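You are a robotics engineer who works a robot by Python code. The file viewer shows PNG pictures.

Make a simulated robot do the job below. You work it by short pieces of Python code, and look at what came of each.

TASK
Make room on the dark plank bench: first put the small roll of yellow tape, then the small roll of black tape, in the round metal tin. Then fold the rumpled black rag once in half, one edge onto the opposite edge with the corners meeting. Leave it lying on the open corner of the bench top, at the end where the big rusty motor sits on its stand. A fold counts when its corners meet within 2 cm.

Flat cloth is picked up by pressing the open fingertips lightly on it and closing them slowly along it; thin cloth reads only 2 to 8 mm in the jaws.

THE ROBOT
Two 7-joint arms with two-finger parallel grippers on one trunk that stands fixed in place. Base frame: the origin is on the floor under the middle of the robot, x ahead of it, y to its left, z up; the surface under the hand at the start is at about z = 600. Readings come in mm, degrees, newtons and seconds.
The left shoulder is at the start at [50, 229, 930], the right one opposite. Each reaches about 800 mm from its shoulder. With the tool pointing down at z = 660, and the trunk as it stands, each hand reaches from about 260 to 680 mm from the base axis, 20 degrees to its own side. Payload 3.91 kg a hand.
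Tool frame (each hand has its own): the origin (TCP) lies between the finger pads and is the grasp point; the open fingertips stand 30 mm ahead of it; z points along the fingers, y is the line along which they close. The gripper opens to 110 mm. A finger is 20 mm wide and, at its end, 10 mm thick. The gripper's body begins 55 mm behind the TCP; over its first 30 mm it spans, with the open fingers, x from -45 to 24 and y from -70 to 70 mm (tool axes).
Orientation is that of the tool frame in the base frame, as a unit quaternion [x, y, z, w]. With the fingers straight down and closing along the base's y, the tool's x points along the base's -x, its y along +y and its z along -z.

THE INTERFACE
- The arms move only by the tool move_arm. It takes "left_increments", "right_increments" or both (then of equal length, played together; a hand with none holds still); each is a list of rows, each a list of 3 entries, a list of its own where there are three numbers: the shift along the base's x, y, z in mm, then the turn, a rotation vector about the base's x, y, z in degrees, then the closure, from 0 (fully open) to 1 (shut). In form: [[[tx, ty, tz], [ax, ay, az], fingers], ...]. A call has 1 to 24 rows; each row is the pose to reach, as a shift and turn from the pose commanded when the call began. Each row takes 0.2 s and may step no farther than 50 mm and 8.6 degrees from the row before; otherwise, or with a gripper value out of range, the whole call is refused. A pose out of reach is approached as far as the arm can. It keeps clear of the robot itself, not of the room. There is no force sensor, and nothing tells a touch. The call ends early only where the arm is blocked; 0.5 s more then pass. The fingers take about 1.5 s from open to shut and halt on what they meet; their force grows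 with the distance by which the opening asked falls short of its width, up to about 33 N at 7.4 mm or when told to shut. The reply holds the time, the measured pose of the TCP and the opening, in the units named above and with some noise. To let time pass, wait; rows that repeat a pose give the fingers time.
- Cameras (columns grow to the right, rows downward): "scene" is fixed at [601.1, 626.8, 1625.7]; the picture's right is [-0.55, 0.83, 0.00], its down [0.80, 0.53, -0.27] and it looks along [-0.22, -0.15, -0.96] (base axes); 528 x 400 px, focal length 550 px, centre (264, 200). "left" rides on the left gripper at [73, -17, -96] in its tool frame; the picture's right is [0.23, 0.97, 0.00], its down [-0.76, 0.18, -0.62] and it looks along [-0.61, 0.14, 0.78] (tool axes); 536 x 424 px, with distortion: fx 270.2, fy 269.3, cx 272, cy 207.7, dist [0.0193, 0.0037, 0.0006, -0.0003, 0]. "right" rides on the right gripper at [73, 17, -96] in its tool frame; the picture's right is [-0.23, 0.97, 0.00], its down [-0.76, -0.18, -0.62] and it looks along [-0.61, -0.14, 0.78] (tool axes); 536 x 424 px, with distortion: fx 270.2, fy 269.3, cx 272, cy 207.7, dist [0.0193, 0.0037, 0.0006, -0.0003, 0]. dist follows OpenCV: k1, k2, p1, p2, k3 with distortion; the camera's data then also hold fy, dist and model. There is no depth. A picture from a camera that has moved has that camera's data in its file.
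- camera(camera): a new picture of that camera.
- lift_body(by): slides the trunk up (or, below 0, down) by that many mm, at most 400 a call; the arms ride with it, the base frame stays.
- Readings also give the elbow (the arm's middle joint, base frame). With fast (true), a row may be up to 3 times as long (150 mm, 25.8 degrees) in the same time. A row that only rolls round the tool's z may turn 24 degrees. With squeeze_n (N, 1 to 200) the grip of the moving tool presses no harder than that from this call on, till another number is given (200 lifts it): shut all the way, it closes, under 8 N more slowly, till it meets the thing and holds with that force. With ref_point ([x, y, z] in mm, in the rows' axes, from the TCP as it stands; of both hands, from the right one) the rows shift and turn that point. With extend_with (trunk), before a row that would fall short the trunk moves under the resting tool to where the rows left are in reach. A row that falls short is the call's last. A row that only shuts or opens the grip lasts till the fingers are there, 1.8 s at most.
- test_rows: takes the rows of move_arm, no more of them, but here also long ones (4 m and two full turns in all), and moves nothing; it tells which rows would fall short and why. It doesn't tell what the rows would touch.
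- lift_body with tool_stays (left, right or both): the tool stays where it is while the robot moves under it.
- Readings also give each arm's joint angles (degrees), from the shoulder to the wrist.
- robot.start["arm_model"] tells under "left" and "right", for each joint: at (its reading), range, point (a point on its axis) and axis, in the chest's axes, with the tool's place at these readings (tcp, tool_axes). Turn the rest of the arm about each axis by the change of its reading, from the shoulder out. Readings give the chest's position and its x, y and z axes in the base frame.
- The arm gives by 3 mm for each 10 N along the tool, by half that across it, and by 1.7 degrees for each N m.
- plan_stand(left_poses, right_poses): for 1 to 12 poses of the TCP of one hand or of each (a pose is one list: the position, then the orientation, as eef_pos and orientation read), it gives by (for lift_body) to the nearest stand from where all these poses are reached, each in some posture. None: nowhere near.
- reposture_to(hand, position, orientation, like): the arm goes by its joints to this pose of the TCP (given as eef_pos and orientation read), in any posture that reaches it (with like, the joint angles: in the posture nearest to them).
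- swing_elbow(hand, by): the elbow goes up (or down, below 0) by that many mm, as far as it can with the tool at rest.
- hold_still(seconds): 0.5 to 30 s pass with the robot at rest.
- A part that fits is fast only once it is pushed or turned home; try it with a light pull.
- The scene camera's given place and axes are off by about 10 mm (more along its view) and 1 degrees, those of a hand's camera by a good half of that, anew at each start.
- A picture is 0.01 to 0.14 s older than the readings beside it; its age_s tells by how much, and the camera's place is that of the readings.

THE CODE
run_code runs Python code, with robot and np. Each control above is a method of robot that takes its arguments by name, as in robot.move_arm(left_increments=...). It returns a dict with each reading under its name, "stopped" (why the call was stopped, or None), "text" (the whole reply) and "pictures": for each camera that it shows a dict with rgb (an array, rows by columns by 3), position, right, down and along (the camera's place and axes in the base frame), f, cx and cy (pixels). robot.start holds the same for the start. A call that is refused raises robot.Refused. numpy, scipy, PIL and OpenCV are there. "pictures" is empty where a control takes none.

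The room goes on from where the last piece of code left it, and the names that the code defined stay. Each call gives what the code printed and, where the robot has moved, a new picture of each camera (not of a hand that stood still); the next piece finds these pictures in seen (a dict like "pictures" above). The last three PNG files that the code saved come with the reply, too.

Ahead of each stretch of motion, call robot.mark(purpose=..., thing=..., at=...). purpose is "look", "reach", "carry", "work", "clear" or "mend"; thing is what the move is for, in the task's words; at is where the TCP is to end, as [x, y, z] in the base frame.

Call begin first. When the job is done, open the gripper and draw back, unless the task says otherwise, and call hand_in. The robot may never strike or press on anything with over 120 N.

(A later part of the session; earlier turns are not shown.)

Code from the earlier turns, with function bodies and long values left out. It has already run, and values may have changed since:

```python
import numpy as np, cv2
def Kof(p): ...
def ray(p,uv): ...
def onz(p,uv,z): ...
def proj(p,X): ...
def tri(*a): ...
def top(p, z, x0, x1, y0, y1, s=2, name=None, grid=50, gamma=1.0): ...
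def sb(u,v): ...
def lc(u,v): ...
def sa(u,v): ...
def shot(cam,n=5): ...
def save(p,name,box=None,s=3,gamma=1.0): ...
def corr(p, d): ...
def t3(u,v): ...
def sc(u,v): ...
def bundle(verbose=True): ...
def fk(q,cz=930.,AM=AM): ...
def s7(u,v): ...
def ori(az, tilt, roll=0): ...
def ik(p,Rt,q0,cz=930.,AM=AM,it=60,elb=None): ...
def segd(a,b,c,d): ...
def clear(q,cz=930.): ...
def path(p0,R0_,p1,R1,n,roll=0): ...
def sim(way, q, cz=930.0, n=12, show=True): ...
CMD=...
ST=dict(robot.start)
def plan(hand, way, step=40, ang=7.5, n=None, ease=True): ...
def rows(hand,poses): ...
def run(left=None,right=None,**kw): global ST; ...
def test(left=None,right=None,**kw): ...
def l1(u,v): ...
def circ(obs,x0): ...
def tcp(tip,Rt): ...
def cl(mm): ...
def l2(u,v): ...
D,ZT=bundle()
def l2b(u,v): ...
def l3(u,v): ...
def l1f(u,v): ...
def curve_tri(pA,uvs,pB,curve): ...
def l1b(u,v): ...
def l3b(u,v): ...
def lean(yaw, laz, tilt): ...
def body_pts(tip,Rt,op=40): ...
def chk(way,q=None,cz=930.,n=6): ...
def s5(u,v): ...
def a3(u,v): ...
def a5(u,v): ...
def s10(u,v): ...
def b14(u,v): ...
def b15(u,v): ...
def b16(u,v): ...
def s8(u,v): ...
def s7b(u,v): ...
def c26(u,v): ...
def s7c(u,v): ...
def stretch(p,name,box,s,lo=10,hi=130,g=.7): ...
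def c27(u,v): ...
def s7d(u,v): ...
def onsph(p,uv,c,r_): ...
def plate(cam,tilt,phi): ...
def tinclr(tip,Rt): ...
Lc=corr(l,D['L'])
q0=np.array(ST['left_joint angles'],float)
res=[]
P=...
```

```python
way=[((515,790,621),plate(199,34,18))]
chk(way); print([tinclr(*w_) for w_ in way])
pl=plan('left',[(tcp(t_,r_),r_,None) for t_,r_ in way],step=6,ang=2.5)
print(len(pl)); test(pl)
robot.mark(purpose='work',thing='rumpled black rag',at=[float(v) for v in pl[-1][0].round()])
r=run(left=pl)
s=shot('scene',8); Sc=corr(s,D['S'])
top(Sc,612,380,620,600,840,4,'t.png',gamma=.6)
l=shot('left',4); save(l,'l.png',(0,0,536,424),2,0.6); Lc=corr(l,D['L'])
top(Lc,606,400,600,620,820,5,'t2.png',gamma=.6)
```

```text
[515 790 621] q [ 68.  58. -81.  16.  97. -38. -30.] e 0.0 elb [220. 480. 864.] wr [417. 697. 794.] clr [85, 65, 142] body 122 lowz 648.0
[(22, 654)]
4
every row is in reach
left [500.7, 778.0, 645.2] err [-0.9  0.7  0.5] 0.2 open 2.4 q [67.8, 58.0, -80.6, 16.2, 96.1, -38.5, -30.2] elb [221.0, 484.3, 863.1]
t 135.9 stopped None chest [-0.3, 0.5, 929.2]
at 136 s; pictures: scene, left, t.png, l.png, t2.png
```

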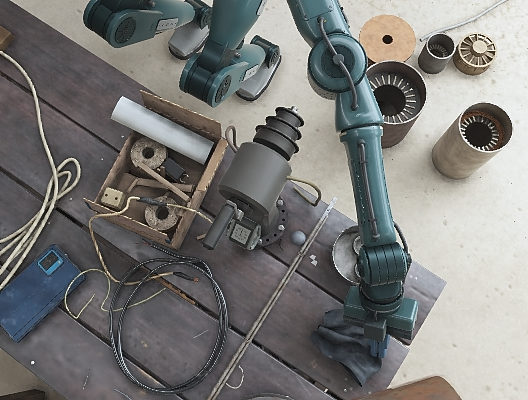

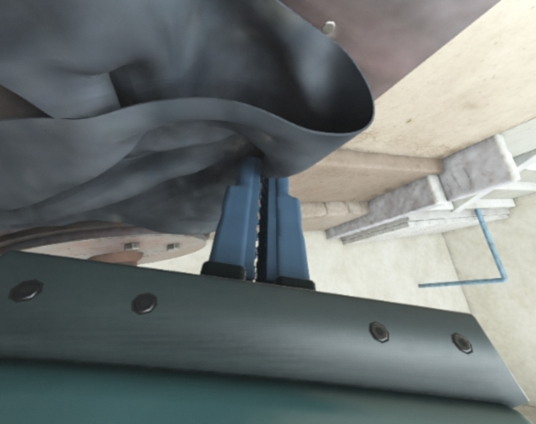

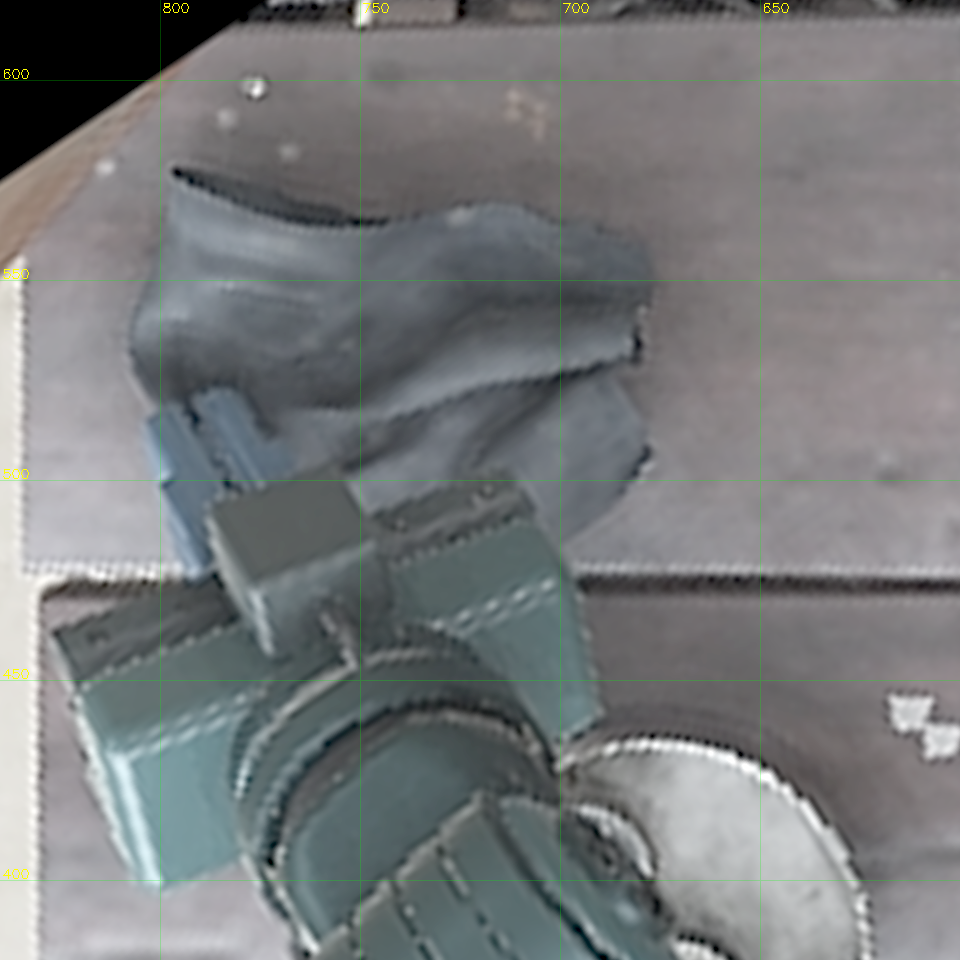

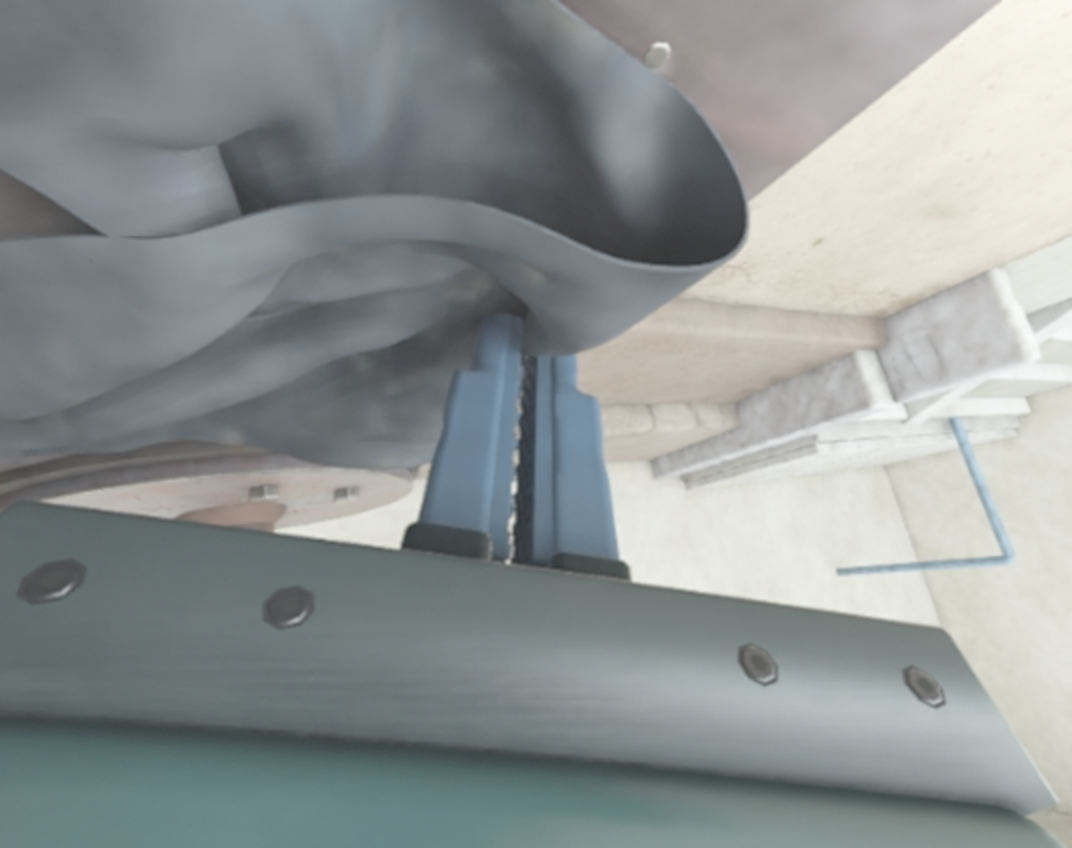

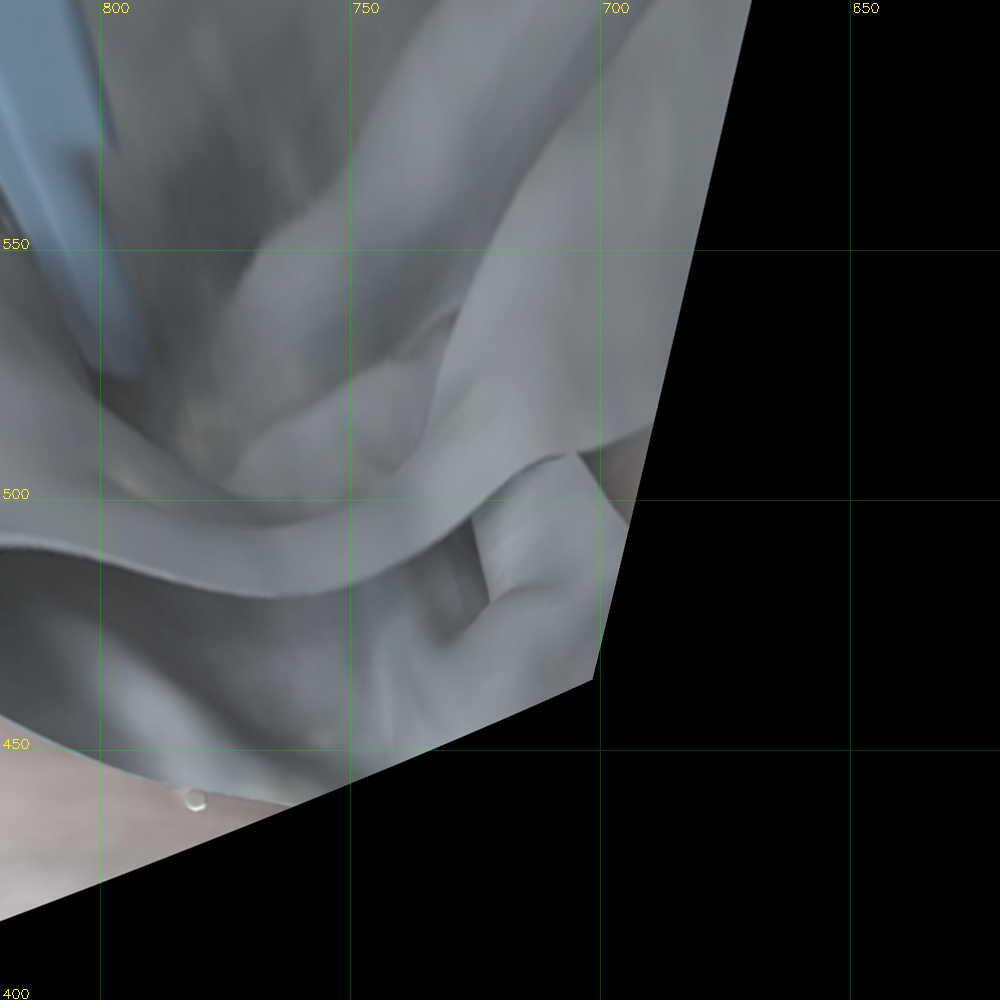

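```python
R0=CMD['left'][1]; tip0=np.array([515,790,621.])
ax=R0.apply([0,0,1])
way=[(tip0-ax*35+[0,0,6],R0),((470,750,700),lean(192,15,27)),((440,720,720),lean(186,6,18))]
chk(way); print([tinclr(*w_) for w_ in way])
p0=CMD['left'][0]
CMD['left'][2]=cl(13)
pl=[(p0,R0,cl(13))]+plan('left',[(tcp(t_,r_),r_,g) for (t_,r_),g in zip(way,[cl(13),cl(13),cl(13)])],step=22,ang=5)
print(len(pl)); test(pl)
```

```text
[499. 775. 655.] q [ 72.  72. -87.  43.  84. -40.  -9.] e 0.0 elb [159. 518. 896.] wr [401. 682. 828.] clr [157, 96, 127] body 106 lowz 681.0
[470 750 700] q [ 78.  74. -80.  36. 101. -62. -30.] e 0.0 elb [152. 522. 913.] wr [374. 724. 896.] clr [169, 141, 176] body 110 lowz 756.0
[440 720 720] q [ 84.  78. -81.  43.  95. -75. -29.] e 0.0 elb [136. 527. 924.] wr [372. 713. 929.] clr [188, 153, 161] body 92 lowz 793.0
[(50, 688), (121, 763), (150, 793)]
10
every row is in reach
at 136 s; pictures: scene
```

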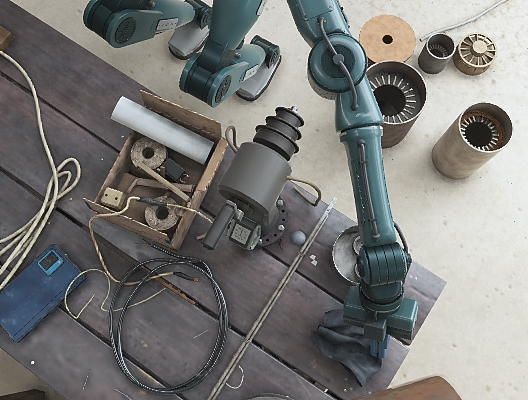

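```python
robot.mark(purpose='clear',thing='rumpled black rag',at=[float(v) for v in pl[-1][0].round()])
r=run(left=pl)
s=shot('scene',10); Sc=corr(s,D['S'])
top(Sc,612,380,620,620,840,4,'t.png',gamma=.6)
l=shot('left',5); save(l,'l.png',(0,0,536,300),2,0.6); Lc=corr(l,D['L'])
top(Lc,612,380,620,620,840,4,'t2.png',gamma=.6)
```

```text
left [429.3, 717.6, 748.9] err [-1.5 -1.4  0.4] 0.3 open 13.4 q [84.4, 77.7, -81.8, 43.7, 95.6, -75.4, -29.1] elb [135.1, 527.6, 924.6]
t 143.3 stopped None chest [-0.3, -0.1, 930.5]
at 143 s; pictures: scene, left, t.png, l.png, t2.png
```

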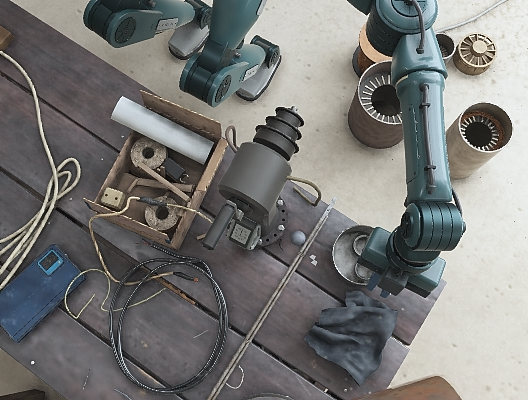

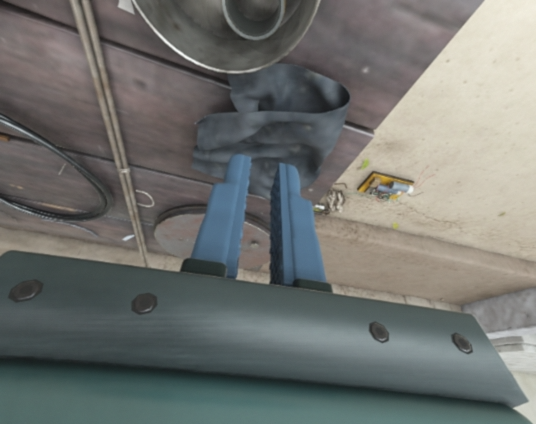

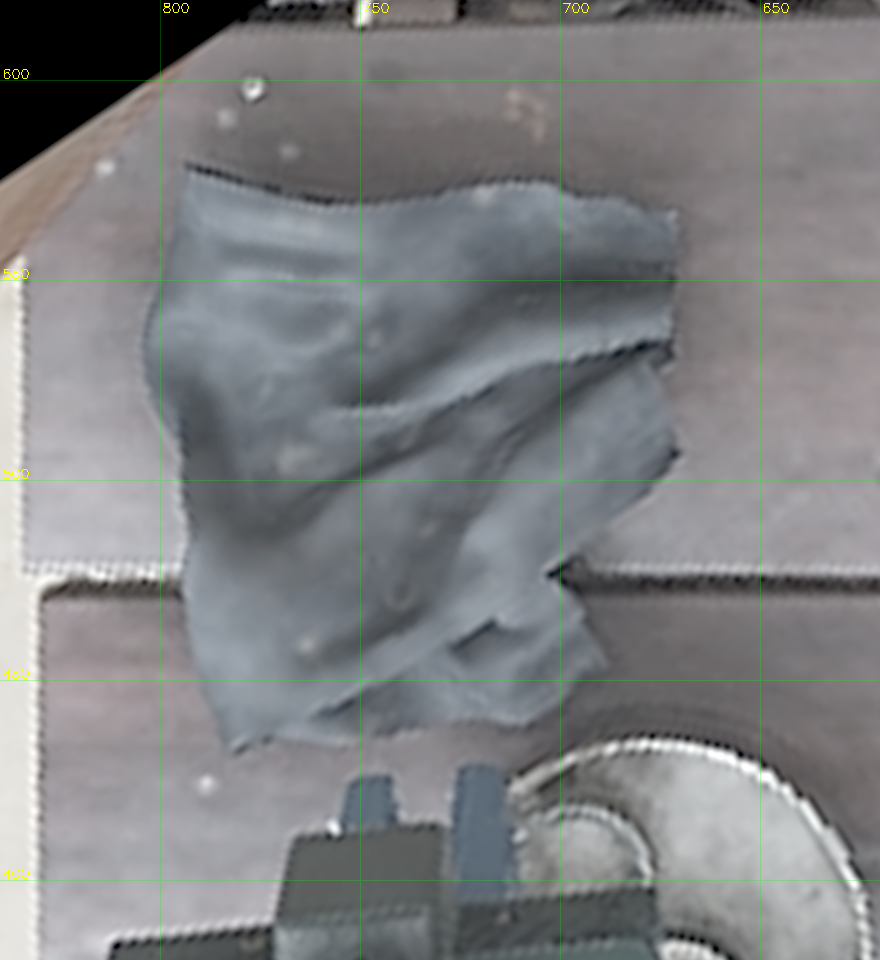

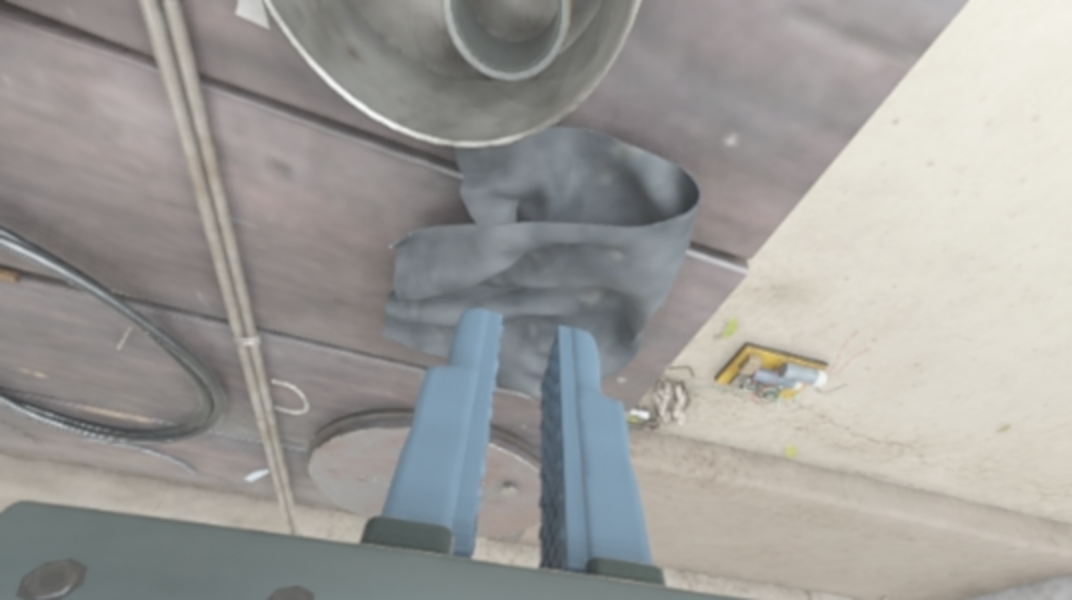

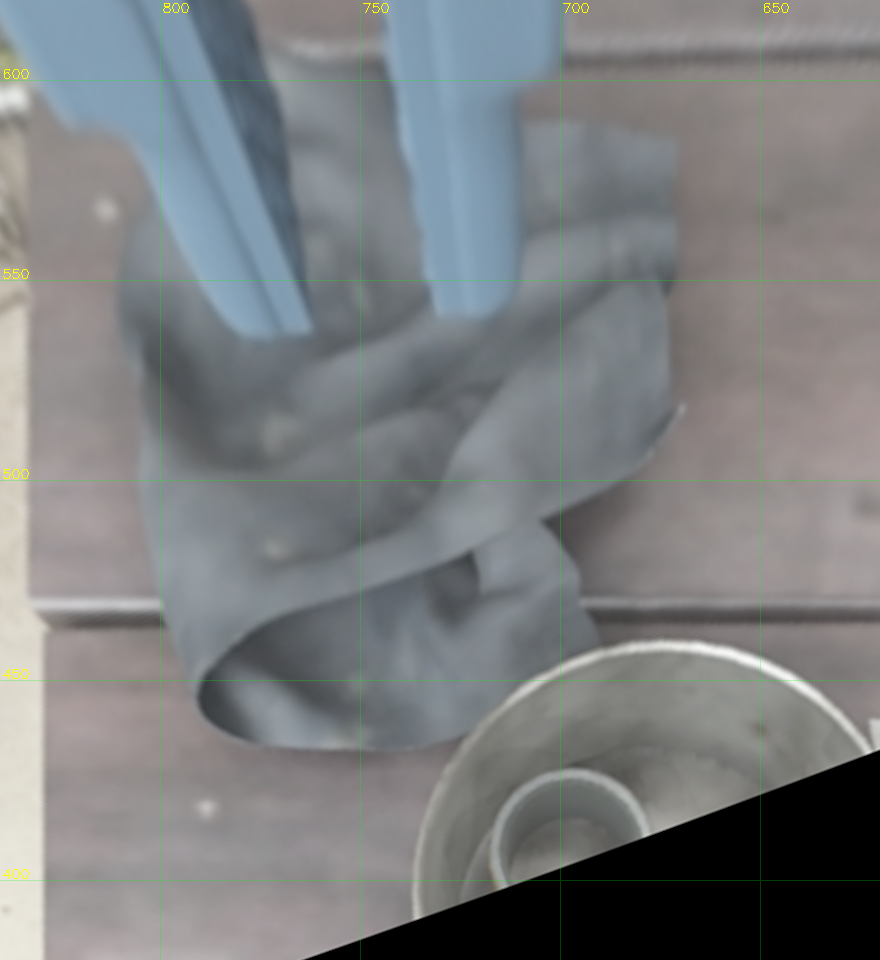

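```python
stretch(s,'s.png',(295,280,405,390),10,20,130,.8)
stretch(l,'l.png',(180,50,370,210),6,20,130,.8)
```

```text
at 143 s; pictures: s.png, l.png
```

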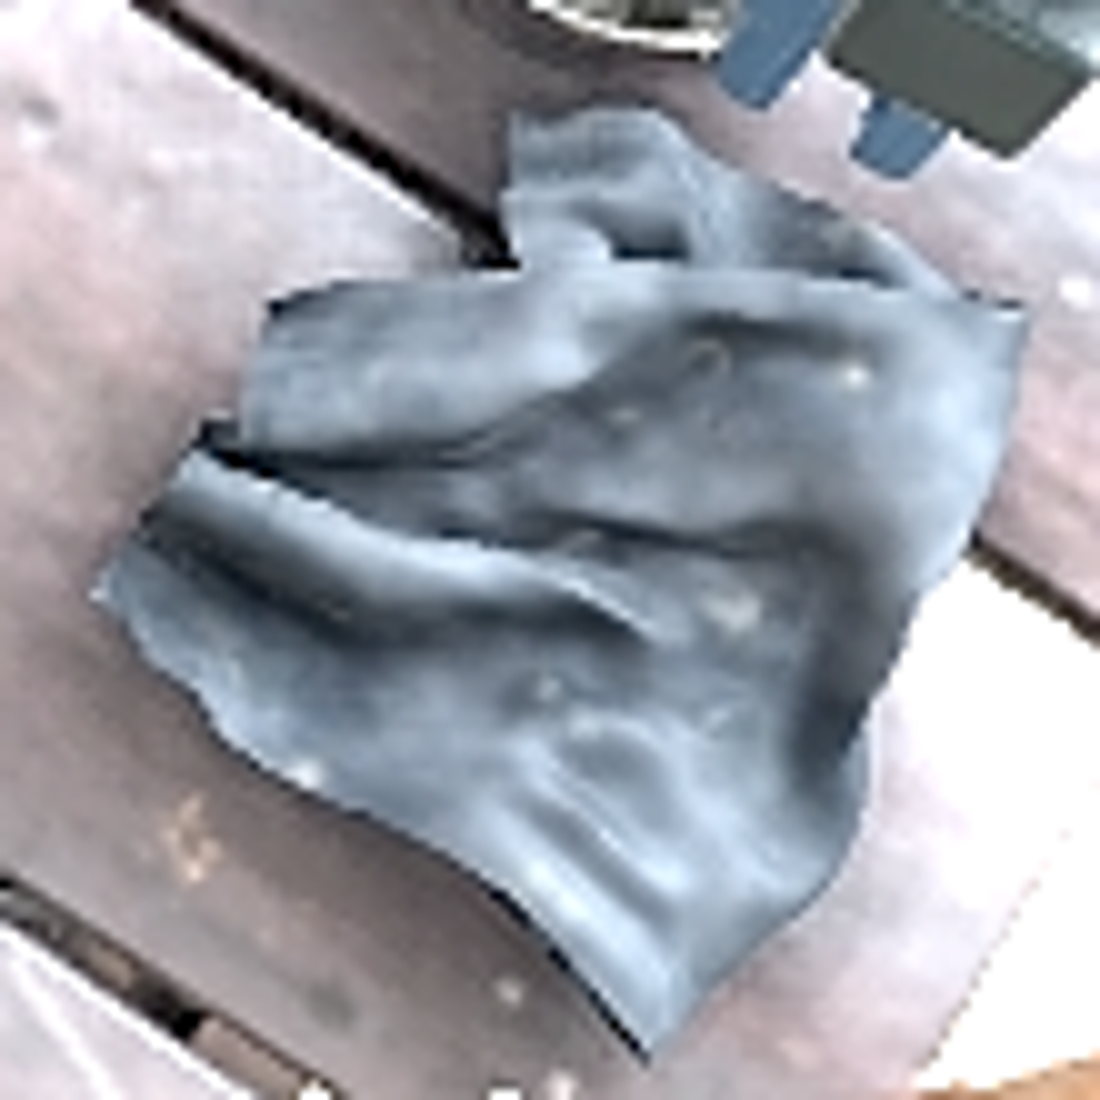

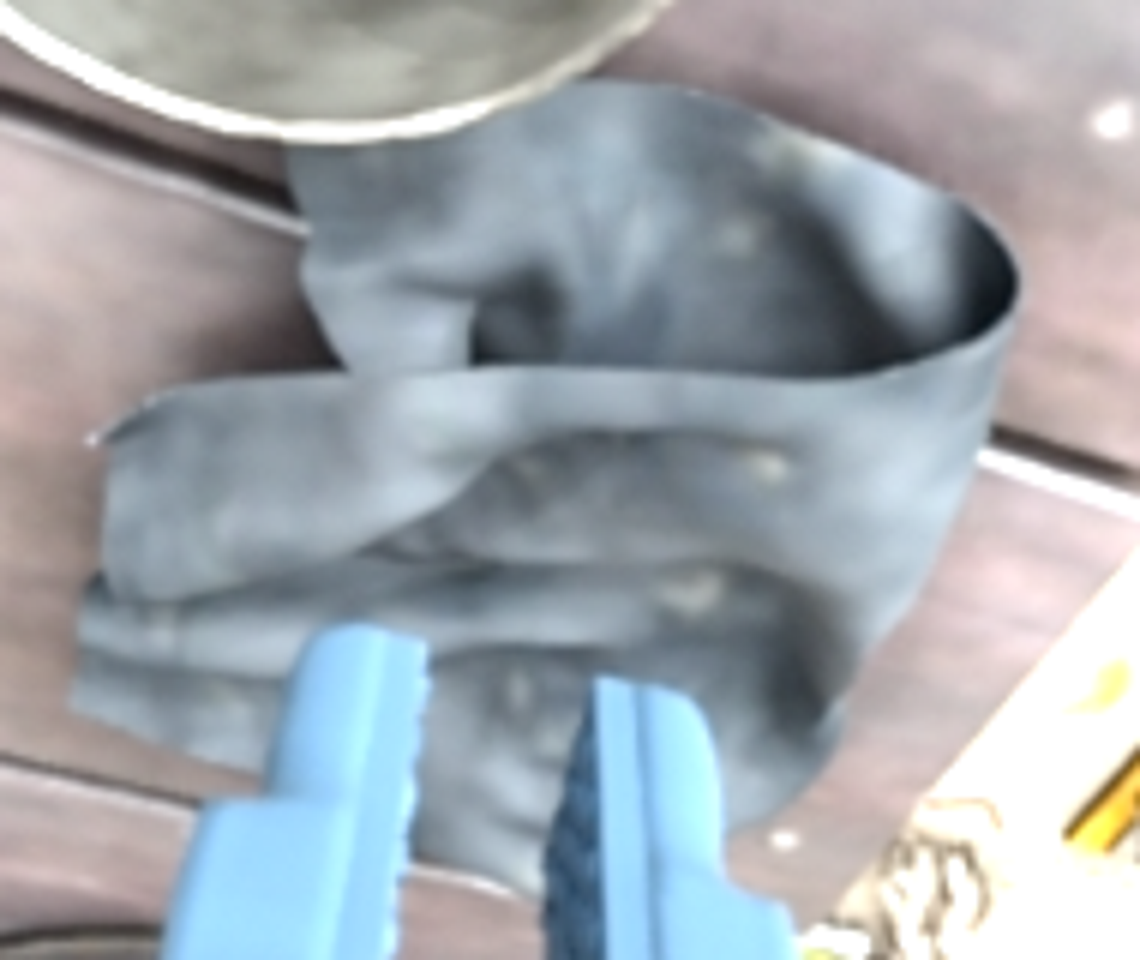

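```python
S_=lambda x,y:(295+x/10-.5,280+y/10-.5)
L_=lambda x,y:(180+x/6-.5,50+y/6-.5)
P={'Br':((268,300),(92,440)),'Bl':((92,597),(68,705)),'stain1':((852,372),(765,465)),'stain2':((737,607),(690,590)),'stain3':((548,685),(518,690)),'stain4':((628,413),(525,468)),
'nearridge_end':((238,420),(115,595)),'midridge_end':((190,450),(78,630)),'A notch':((610,255),(472,305)),'A end':((503,195),(300,275)),'stainA':((845,237),(780,150)),'nearloop':((1028,310),(1018,290)),'whitespot':((510,988),(0,0))}
for k,(a,b) in P.items(): print(k,tri((Sc,S_(*a)),(Lc,L_(*b))))
print('c2',onz(Sc,S_(510,115),606), onz(Sc,S_(510,115),615))
print('near edge of top')
curve_tri(Lc,[L_(*u) for u in [(170,388),(260,375),(400,372),(550,365),(700,373),(850,375),(950,350)]],Sc,np.array([S_(*u) for u in [(268,300),(340,283),(450,272),(600,265),(750,270),(900,288),(1028,315)]]))
print('near edge of bottom')
curve_tri(Lc,[L_(*u) for u in [(600,80),(700,92),(800,125),(900,170),(980,215)]],Sc,np.array([S_(*u) for u in [(510,115),(630,105),(680,130),(750,180),(850,220),(940,285),(1028,305)]]))
```

```text
Br (array([507.4, 670. , 623. ]), [1.1, 1.1])
Bl (array([567.6, 671.6, 625.1]), [0.9, 0.9])
stain1 (array([462.3, 759.6, 639.6]), [1.1, 1.1])
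stain2 (array([505.3, 766.3, 618.9]), [0.7, 0.7])
stain3 (array([535.3, 745.9, 622.4]), [1.2, 1.2])
stain4 (array([488.2, 732.6, 623. ]), [0.8, 0.8])
nearridge_end (array([528.6, 676.9, 632.3]), [1.7, 1.7])
midridge_end (array([537.7, 672.4, 633.6]), [1.4, 1.4])
A notch (array([466.3, 716.8, 620.5]), [1.8, 1.8])
A end (array([468.5, 694.5, 623.2]), [0.9, 0.9])
stainA (array([438.1, 750.6, 608.1]), [1.1, 1.1])
nearloop (array([434. , 781.4, 628.3]), [1.4, 1.4])
whitespot (array([539.2, 705.6, 545.4]), [81.5, 81.5])
c2 [453.19305552 688.16408973 606.        ] [454.53605143 687.61794346 615.        ]
near edge of top
(array([494.8, 681. , 621.7]), [0.1, 0.1])
(array([485.3, 692.9, 624.7]), [0.1, 0.1])
(array([472. , 711.2, 631.7]), [0.1, 0.1])
(array([460.7, 729.3, 635.7]), [0.1, 0.1])
(array([451.4, 746.8, 640.4]), [0.2, 0.2])
(array([443.7, 763.5, 642.1]), [0.3, 0.3])
(array([438.6, 774.9, 638. ]), [0.3, 0.3])
near edge of bottom
(array([438.7, 726.4, 606.1]), [0.1, 0.1])
(array([436.6, 739.5, 604.1]), [0.2, 0.2])
(array([435. , 753.1, 606.1]), [0.1, 0.1])
(array([435.7, 768.3, 606.3]), [0.1, 0.1])
(array([433. , 777.9, 615.4]), [0.1, 0.1])
at 143 s; pictures: none, as the robot has not moved
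```

```python
def fing_pts(tip,Rt,op):
    g=[]
    for sg in (-1,1):
        for s_ in np.linspace(0,85,18):
            th=10 if s_<26 else 16+(s_-26)*.14; w_=10 if s_<26 else 12
            g+=[[x,sg*(op/2+y),-s_] for x in (-w_,0,w_) for y in (0,th/2,th)]
    return np.array(tip,float)+Rt.apply(g)
def fclr(tip,Rt,op):
    a=np.linspace(0,2*np.pi,120); C=np.c_[387+53*np.cos(a),677+53*np.sin(a),np.full(120,643.)]
    G=fing_pts(tip,Rt,op); return round(np.linalg.norm(G[:,None]-C[None],axis=2).min())
Rr=plate(192,24,8)
way=[((462,738,672),Rr),((469,747,644),Rr),((467,756,629),Rr),((465,766,622),Rr),((462,780,617),Rr),((460,790,612),Rr)]
chk(way); print([(tinclr(*w_),fclr(*w_,0)) for w_ in way])
```

```text
[462 738 672] q [ 77.  78. -85.  49.  94. -57. -19.] e 0.0 elb [132. 528. 912.] wr [380. 692. 871.] clr [189, 124, 142] body 86 lowz 730.0
[469 747 644] q [ 73.  73. -85.  40.  98. -54. -25.] e 0.0 elb [154. 520. 900.] wr [387. 701. 843.] clr [163, 116, 146] body 99 lowz 702.0
[467 756 629] q [ 70.  71. -84.  34. 102. -53. -29.] e 0.0 elb [166. 515. 891.] wr [385. 710. 828.] clr [148, 115, 153] body 107 lowz 687.0
[465 766 622] q [ 69.  67. -83.  26. 105. -53. -35.] e 0.0 elb [181. 507. 883.] wr [383. 720. 821.] clr [131, 111, 162] body 116 lowz 680.0
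[462 780 617] q [ 70.  59. -80.   8. 108. -56. -47.] e 2.2 elb [217. 484. 872.] wr [379. 731. 816.] clr [89, 80, 172] body 129 lowz 675.0
[460 790 612] q [ 67.  62. -77.  13. 106. -54. -45.] e 9.5 elb [203. 493. 870.] wr [372. 734. 810.] clr [105, 95, 174] body 138 lowz 670.0
[((87, 730), 39), ((59, 702), 33), ((45, 687), 29), ((39, 680), 30), ((35, 675), 36), ((29, 670), 40)]
at 143 s; pictures: none, as the robot has not moved
```

```python
Rr=plate(198,28,11)
way=[((452,735,675),plate(195,25,7)),((468,747,645),Rr),((467,756,630),Rr),((465,766,623),Rr),((462,780,618),Rr),((460,790,613),Rr)]
chk(way); print([(tinclr(*w_),fclr(*w_,0)) for w_ in way])
```

```text
[452 735 675] q [ 77.  81. -86.  54.  93. -56. -14.] e 0.0 elb [114. 533. 916.] wr [368. 687. 873.] clr [206, 129, 139] body 79 lowz 732.0
[468 747 645] q [ 73.  78. -88.  51.  90. -47.  -9.] e 0.0 elb [131. 528. 905.] wr [381. 680. 836.] clr [187, 109, 124] body 90 lowz 692.0
[467 756 630] q [ 70.  76. -88.  46.  93. -45. -13.] e 0.0 elb [141. 524. 898.] wr [380. 689. 821.] clr [176, 110, 131] body 99 lowz 677.0
[465 766 623] q [ 69.  74. -87.  41.  97. -44. -17.] e 0.0 elb [149. 521. 893.] wr [378. 699. 814.] clr [166, 113, 140] body 107 lowz 670.0
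[462 780 618] q [ 68.  71. -86.  34. 101. -45. -24.] e 0.0 elb [162. 515. 885.] wr [375. 713. 809.] clr [151, 117, 153] body 119 lowz 665.0
[460 790 613] q [ 66.  67. -84.  26. 105. -45. -31.] e 0.0 elb [176. 508. 877.] wr [373. 723. 804.] clr [134, 115, 162] body 128 lowz 660.0
[((91, 733), 34), ((52, 695), 31), ((37, 680), 26), ((31, 673), 27), ((27, 668), 31), ((22, 663), 34)]
at 143 s; pictures: none, as the robot has not moved
```

```python
w=[(tcp(t_,r_),r_,1.0) for t_,r_ in way]
pl=plan('left',w[:4],step=13,ang=4)
print(len(pl)); test(pl)
robot.mark(purpose='work',thing='rumpled black rag',at=[float(v) for v in w[-1][0].round()])
r=run(left=pl)
def look(box=(380,620,620,840),lbox=(0,0,536,300),z=612):
    global s,l,Sc,Lc
    s=shot('scene',8); Sc=corr(s,D['S'])
    top(Sc,z,*box,4,'t.png',gamma=.6)
    l=shot('left',4); save(l,'l.png',lbox,2,0.6); Lc=corr(l,D['L'])
look(); top(Lc,607,400,600,640,840,4,'t2.png',gamma=.6)
```

```text
10
every row is in reach
left [454.0, 757.4, 647.9] err [ 0.8  0.6 -1.1] 0.3 open 0.0 q [67.4, 73.4, -84.9, 40.6, 96.6, -44.6, -18.1] elb [149.0, 519.1, 892.3]
t 145.5 stopped None chest [-0.4, -0.1, 930.5]
at 146 s; pictures: scene, left, t.png, l.png, t2.png
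```

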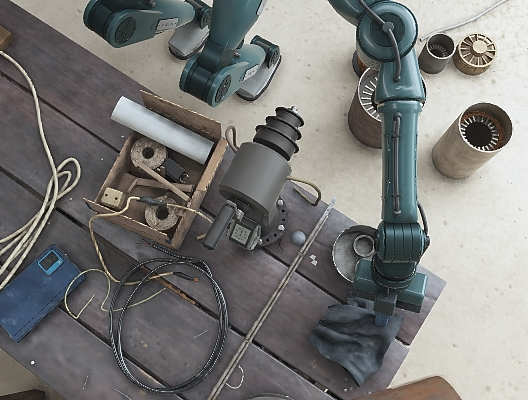

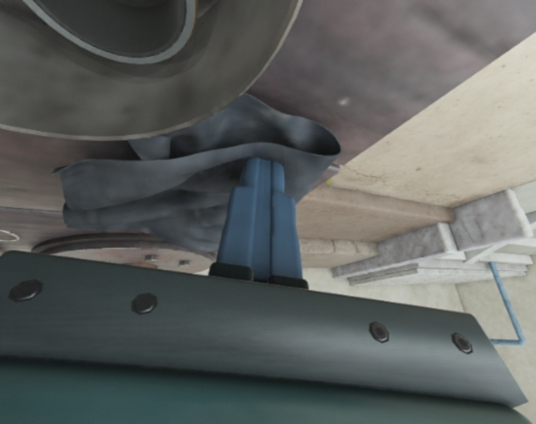

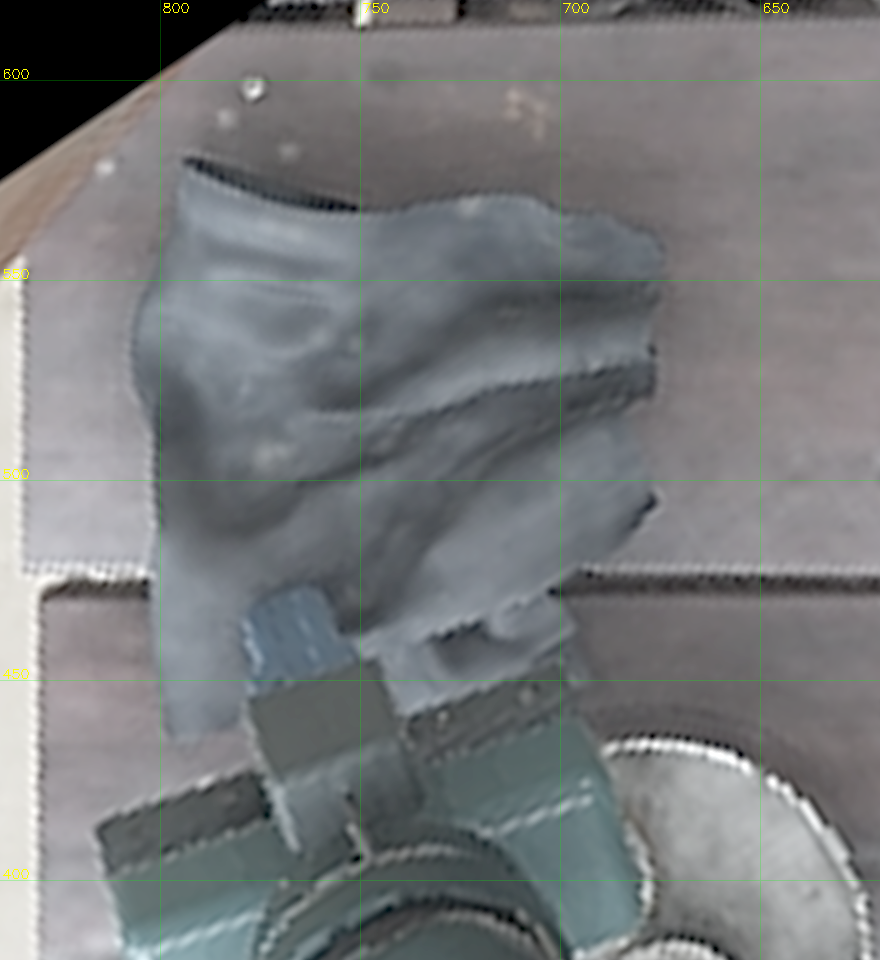

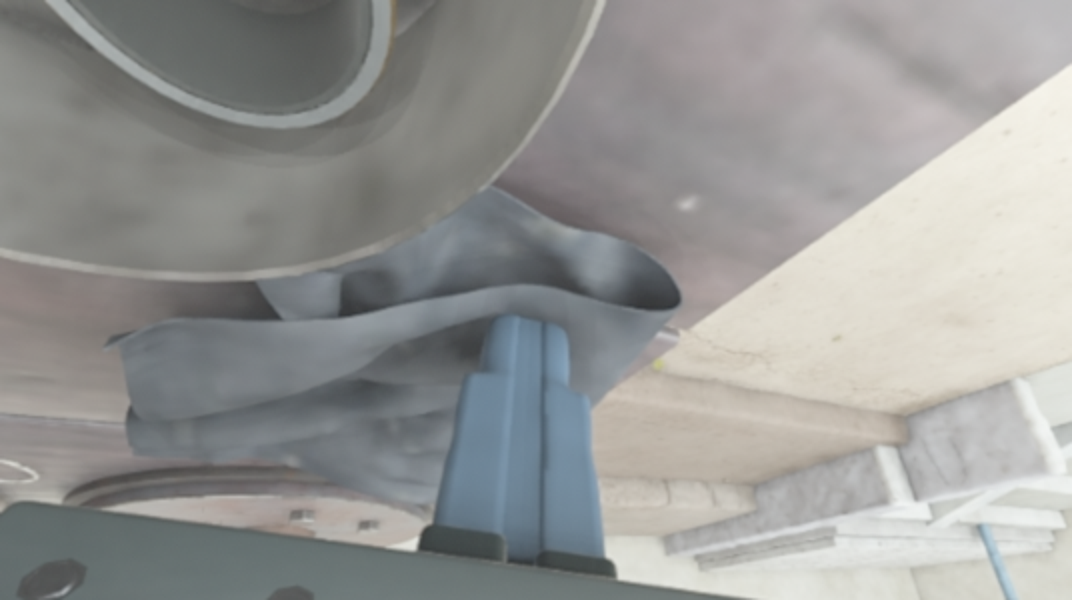

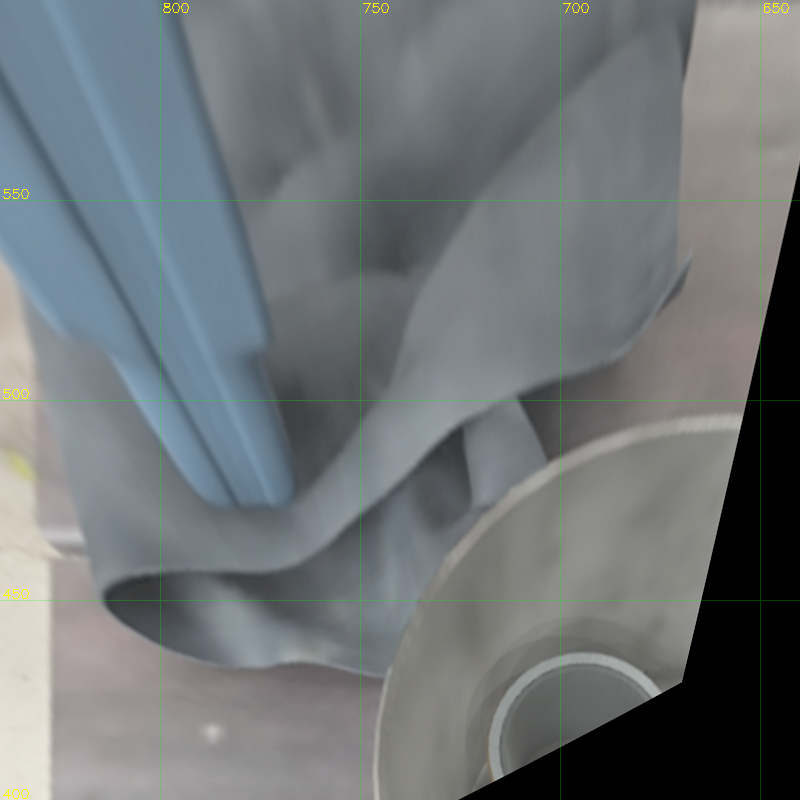

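```python
way=[((462,777,617),Rr),((459,788,614),Rr)]
w=[(tcp(t_,r_),r_,1.0) for t_,r_ in way]
pl=plan('left',w,step=7,ang=4)
print(len(pl)); test(pl)
r=run(left=pl)
look(); top(Lc,607,400,600,640,840,4,'t2.png',gamma=.6)
```

```text
5
every row is in reach
left [447.7, 778.5, 639.6] err [ 0.5 -0.3 -0.4] 0.2 open 0.0 q [65.1, 68.5, -81.6, 27.8, 102.8, -45.5, -29.3] elb [172.4, 510.8, 878.2]
t 147.2 stopped None chest [-0.4, -0.1, 930.5]
at 147 s; pictures: scene, left, t.png, l.png, t2.png
```

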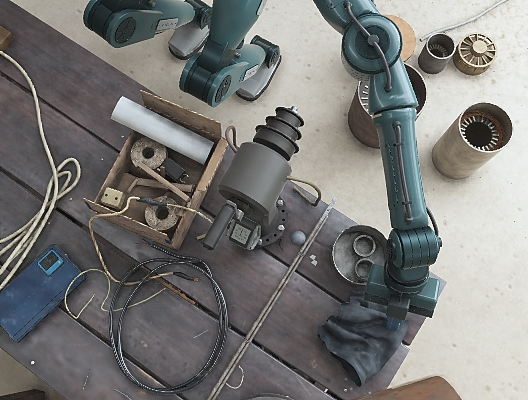

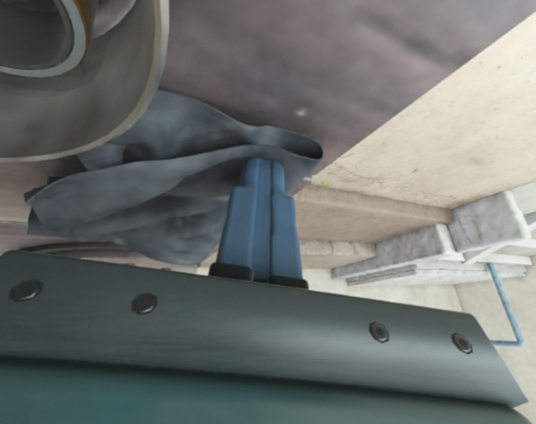

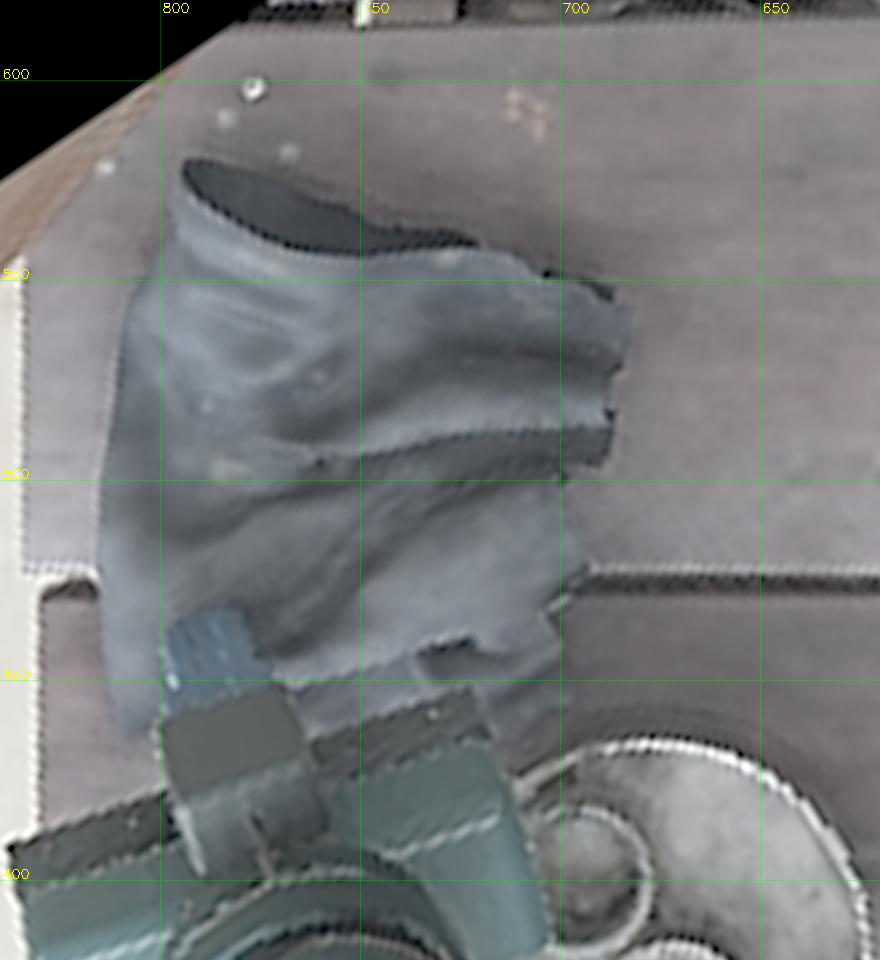

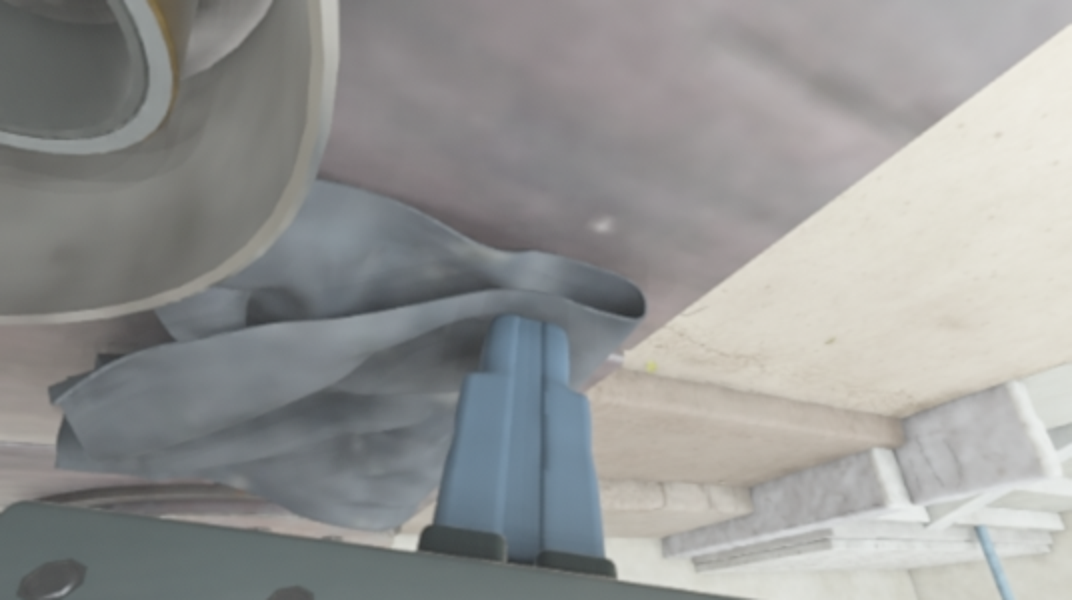

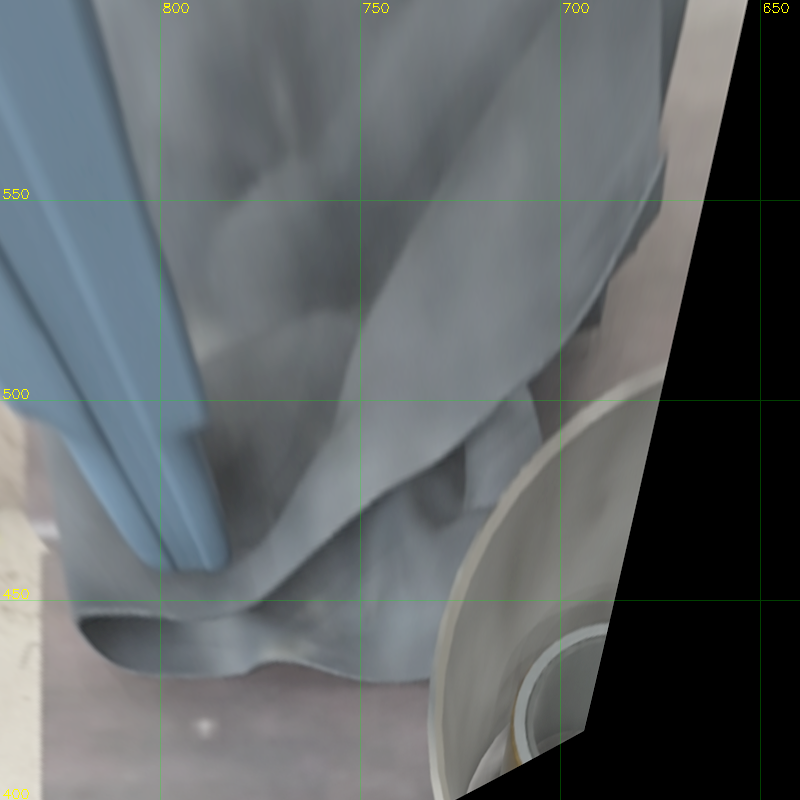

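```python
s=shot('scene',12); Sc=corr(s,D['S'])
stretch(s,'s.png',(305,280,415,390),10,20,130,.8)
stretch(l,'l.png',(10,80,240,270),5,20,130,.8)
```

```text
at 147 s; pictures: s.png, l.png
```

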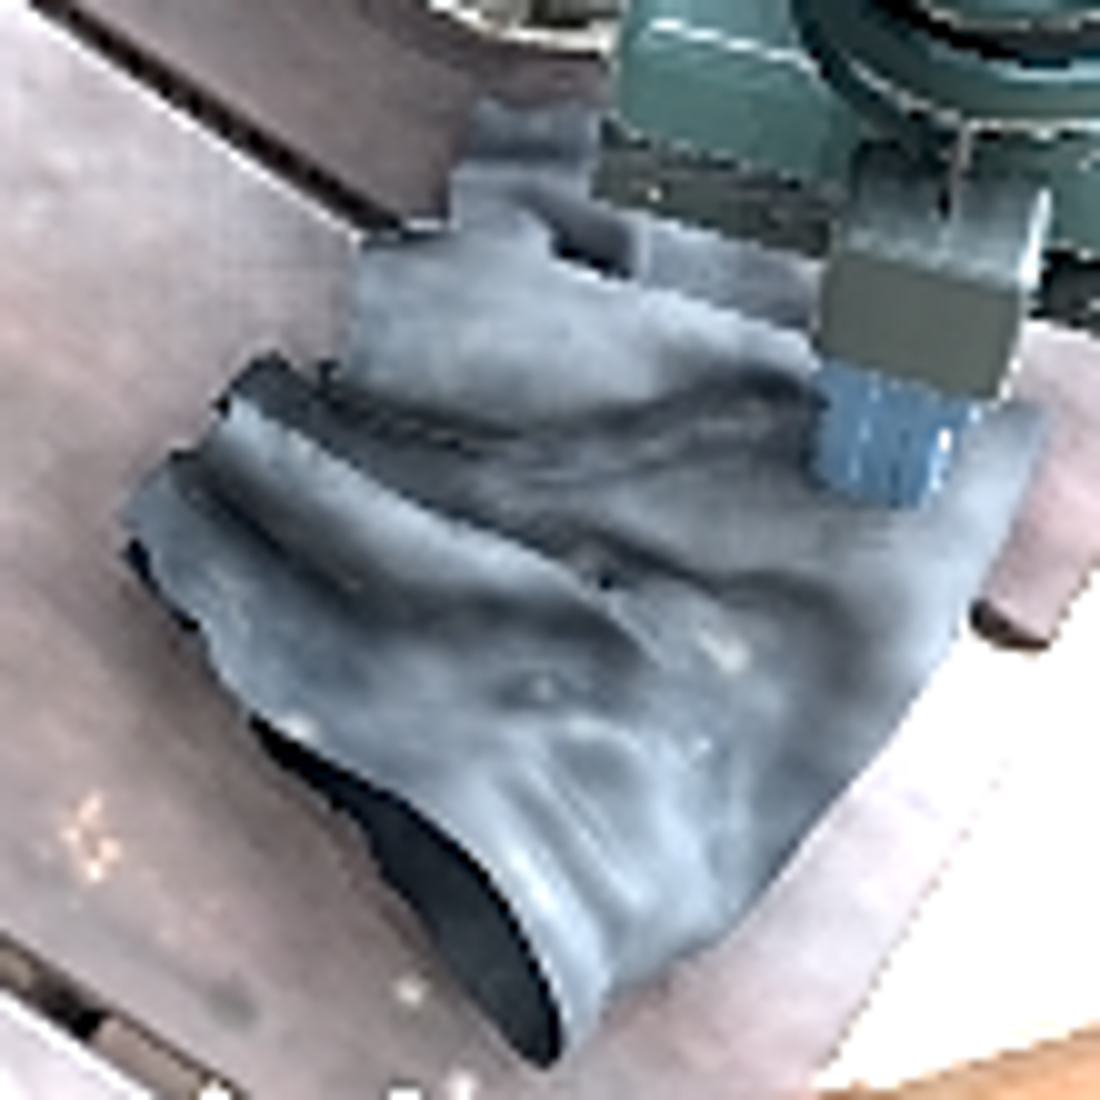

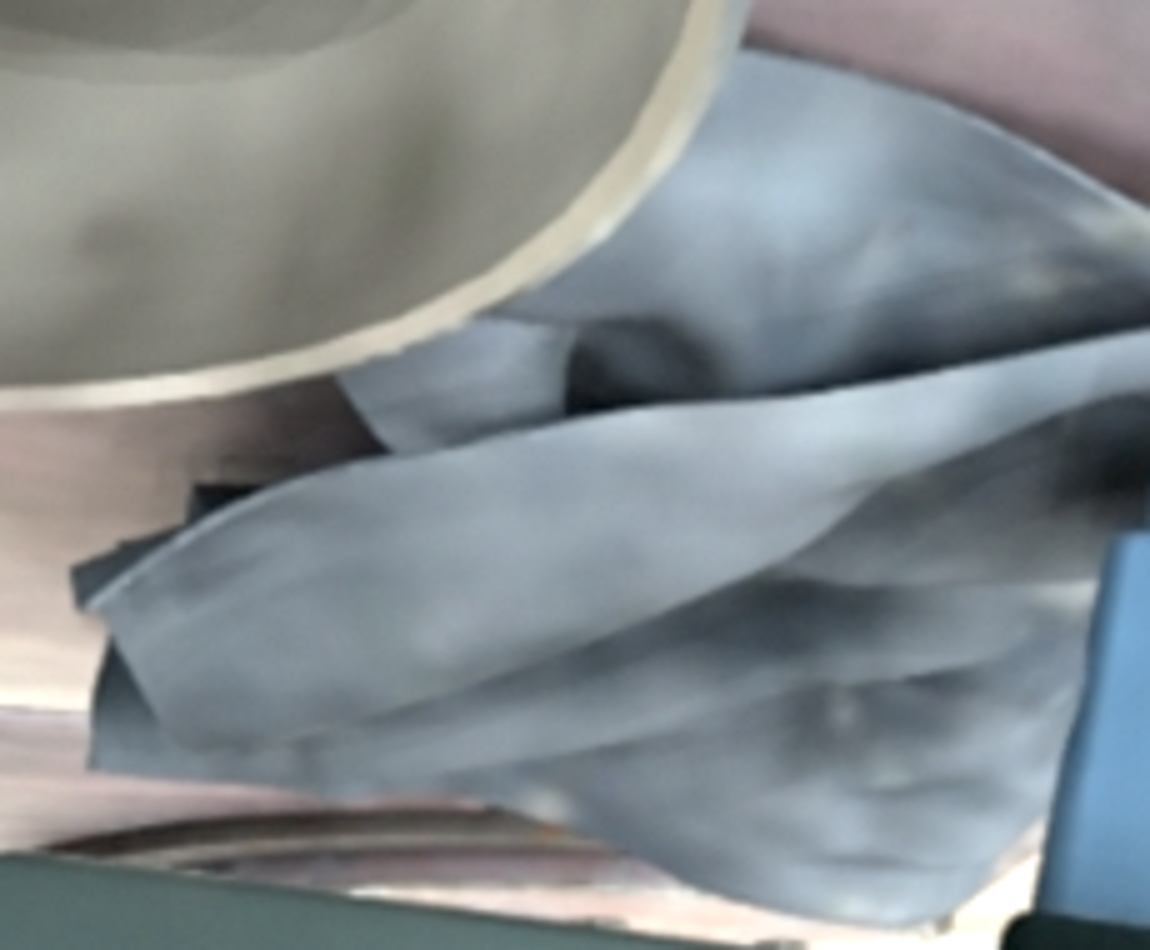

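```python
S_=lambda x,y:(305+x/10-.5,280+y/10-.5)
L_=lambda x,y:(10+x/5-.5,80+y/5-.5)
P={'Br':((358,235),(85,605)),'Bl':((118,520),(90,768)),'c1?':((125,552),(72,570)),'stain3':((543,688),(843,712)),'faredge stain':((295,725),(550,805)),'nearridge':((345,370),(180,745)),'valley':((268,355),(195,487)),'valley2':((268,355),(72,570)),'Anotch':((550,240),(575,330))}
for k,(a,b) in P.items(): print(k,tri((Sc,S_(*a)),(Lc,L_(*b))))
print('c2',onz(Sc,S_(478,100),606)); print('c1',onz(Sc,S_(125,552),606))
for u in [(195,487),(72,570),(78,610)]: print(u,[onz(Lc,L_(*u),z).round() for z in (605,615,625)])
```

```text
Br (array([480.9, 691.5, 636.5]), [1.8, 1.8])
Bl (array([544.7, 681.8, 632.3]), [0.3, 0.3])
c1? (array([545.7, 681.4, 608.6]), [5.7, 5.7])
stain3 (array([526.6, 759.4, 623.8]), [0.9, 0.9])
faredge stain (array([556.4, 726.6, 630.7]), [1.2, 1.2])
nearridge (array([501.7, 698.6, 641.8]), [1.3, 1.3])
valley (array([504.9, 691.1, 613.5]), [1.9, 1.9])
valley2 (array([505.2, 687.2, 624.2]), [1.4, 1.4])
Anotch (array([459.5, 722.1, 615.1]), [2.1, 2.1])
c2 [444.00286832 696.95511463 606.        ]
c1 [547.02728781 686.99728345 606.        ]
(195, 487) [array([524., 689., 605.]), array([502., 694., 615.]), array([481., 698., 625.])]
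(72, 570) [array([553., 674., 605.]), array([528., 680., 615.]), array([503., 686., 625.])]
(78, 610) [array([566., 672., 605.]), array([540., 678., 615.]), array([513., 685., 625.])]
at 147 s; pictures: none, as the robot has not moved
```

```python
way=[((457,795,612),Rr),((455,801,608.5),Rr)]
chk(way); print([(tinclr(*w_),fclr(*w_,0)) for w_ in way])
w=[(tcp(t_,r_),r_,1.0) for t_,r_ in way]
pl=plan('left',w,step=5,ang=4)
print(len(pl)); test(pl)
```

```text
[457 795 612] q [ 65.  66. -80.  22. 104. -46. -33.] e 0.0 elb [182. 505. 873.] wr [370. 728. 803.] clr [128, 113, 167] body 132 lowz 659.0
[455. 801. 608.] q [ 66.  61. -78.  12. 107. -48. -41.] e 0.0 elb [203. 491. 865.] wr [368. 734. 799.] clr [104, 95, 172] body 138 lowz 655.0
[((21, 662), 36), ((17, 658), 38)]
4
every row is in reach
at 147 s; pictures: scene
```

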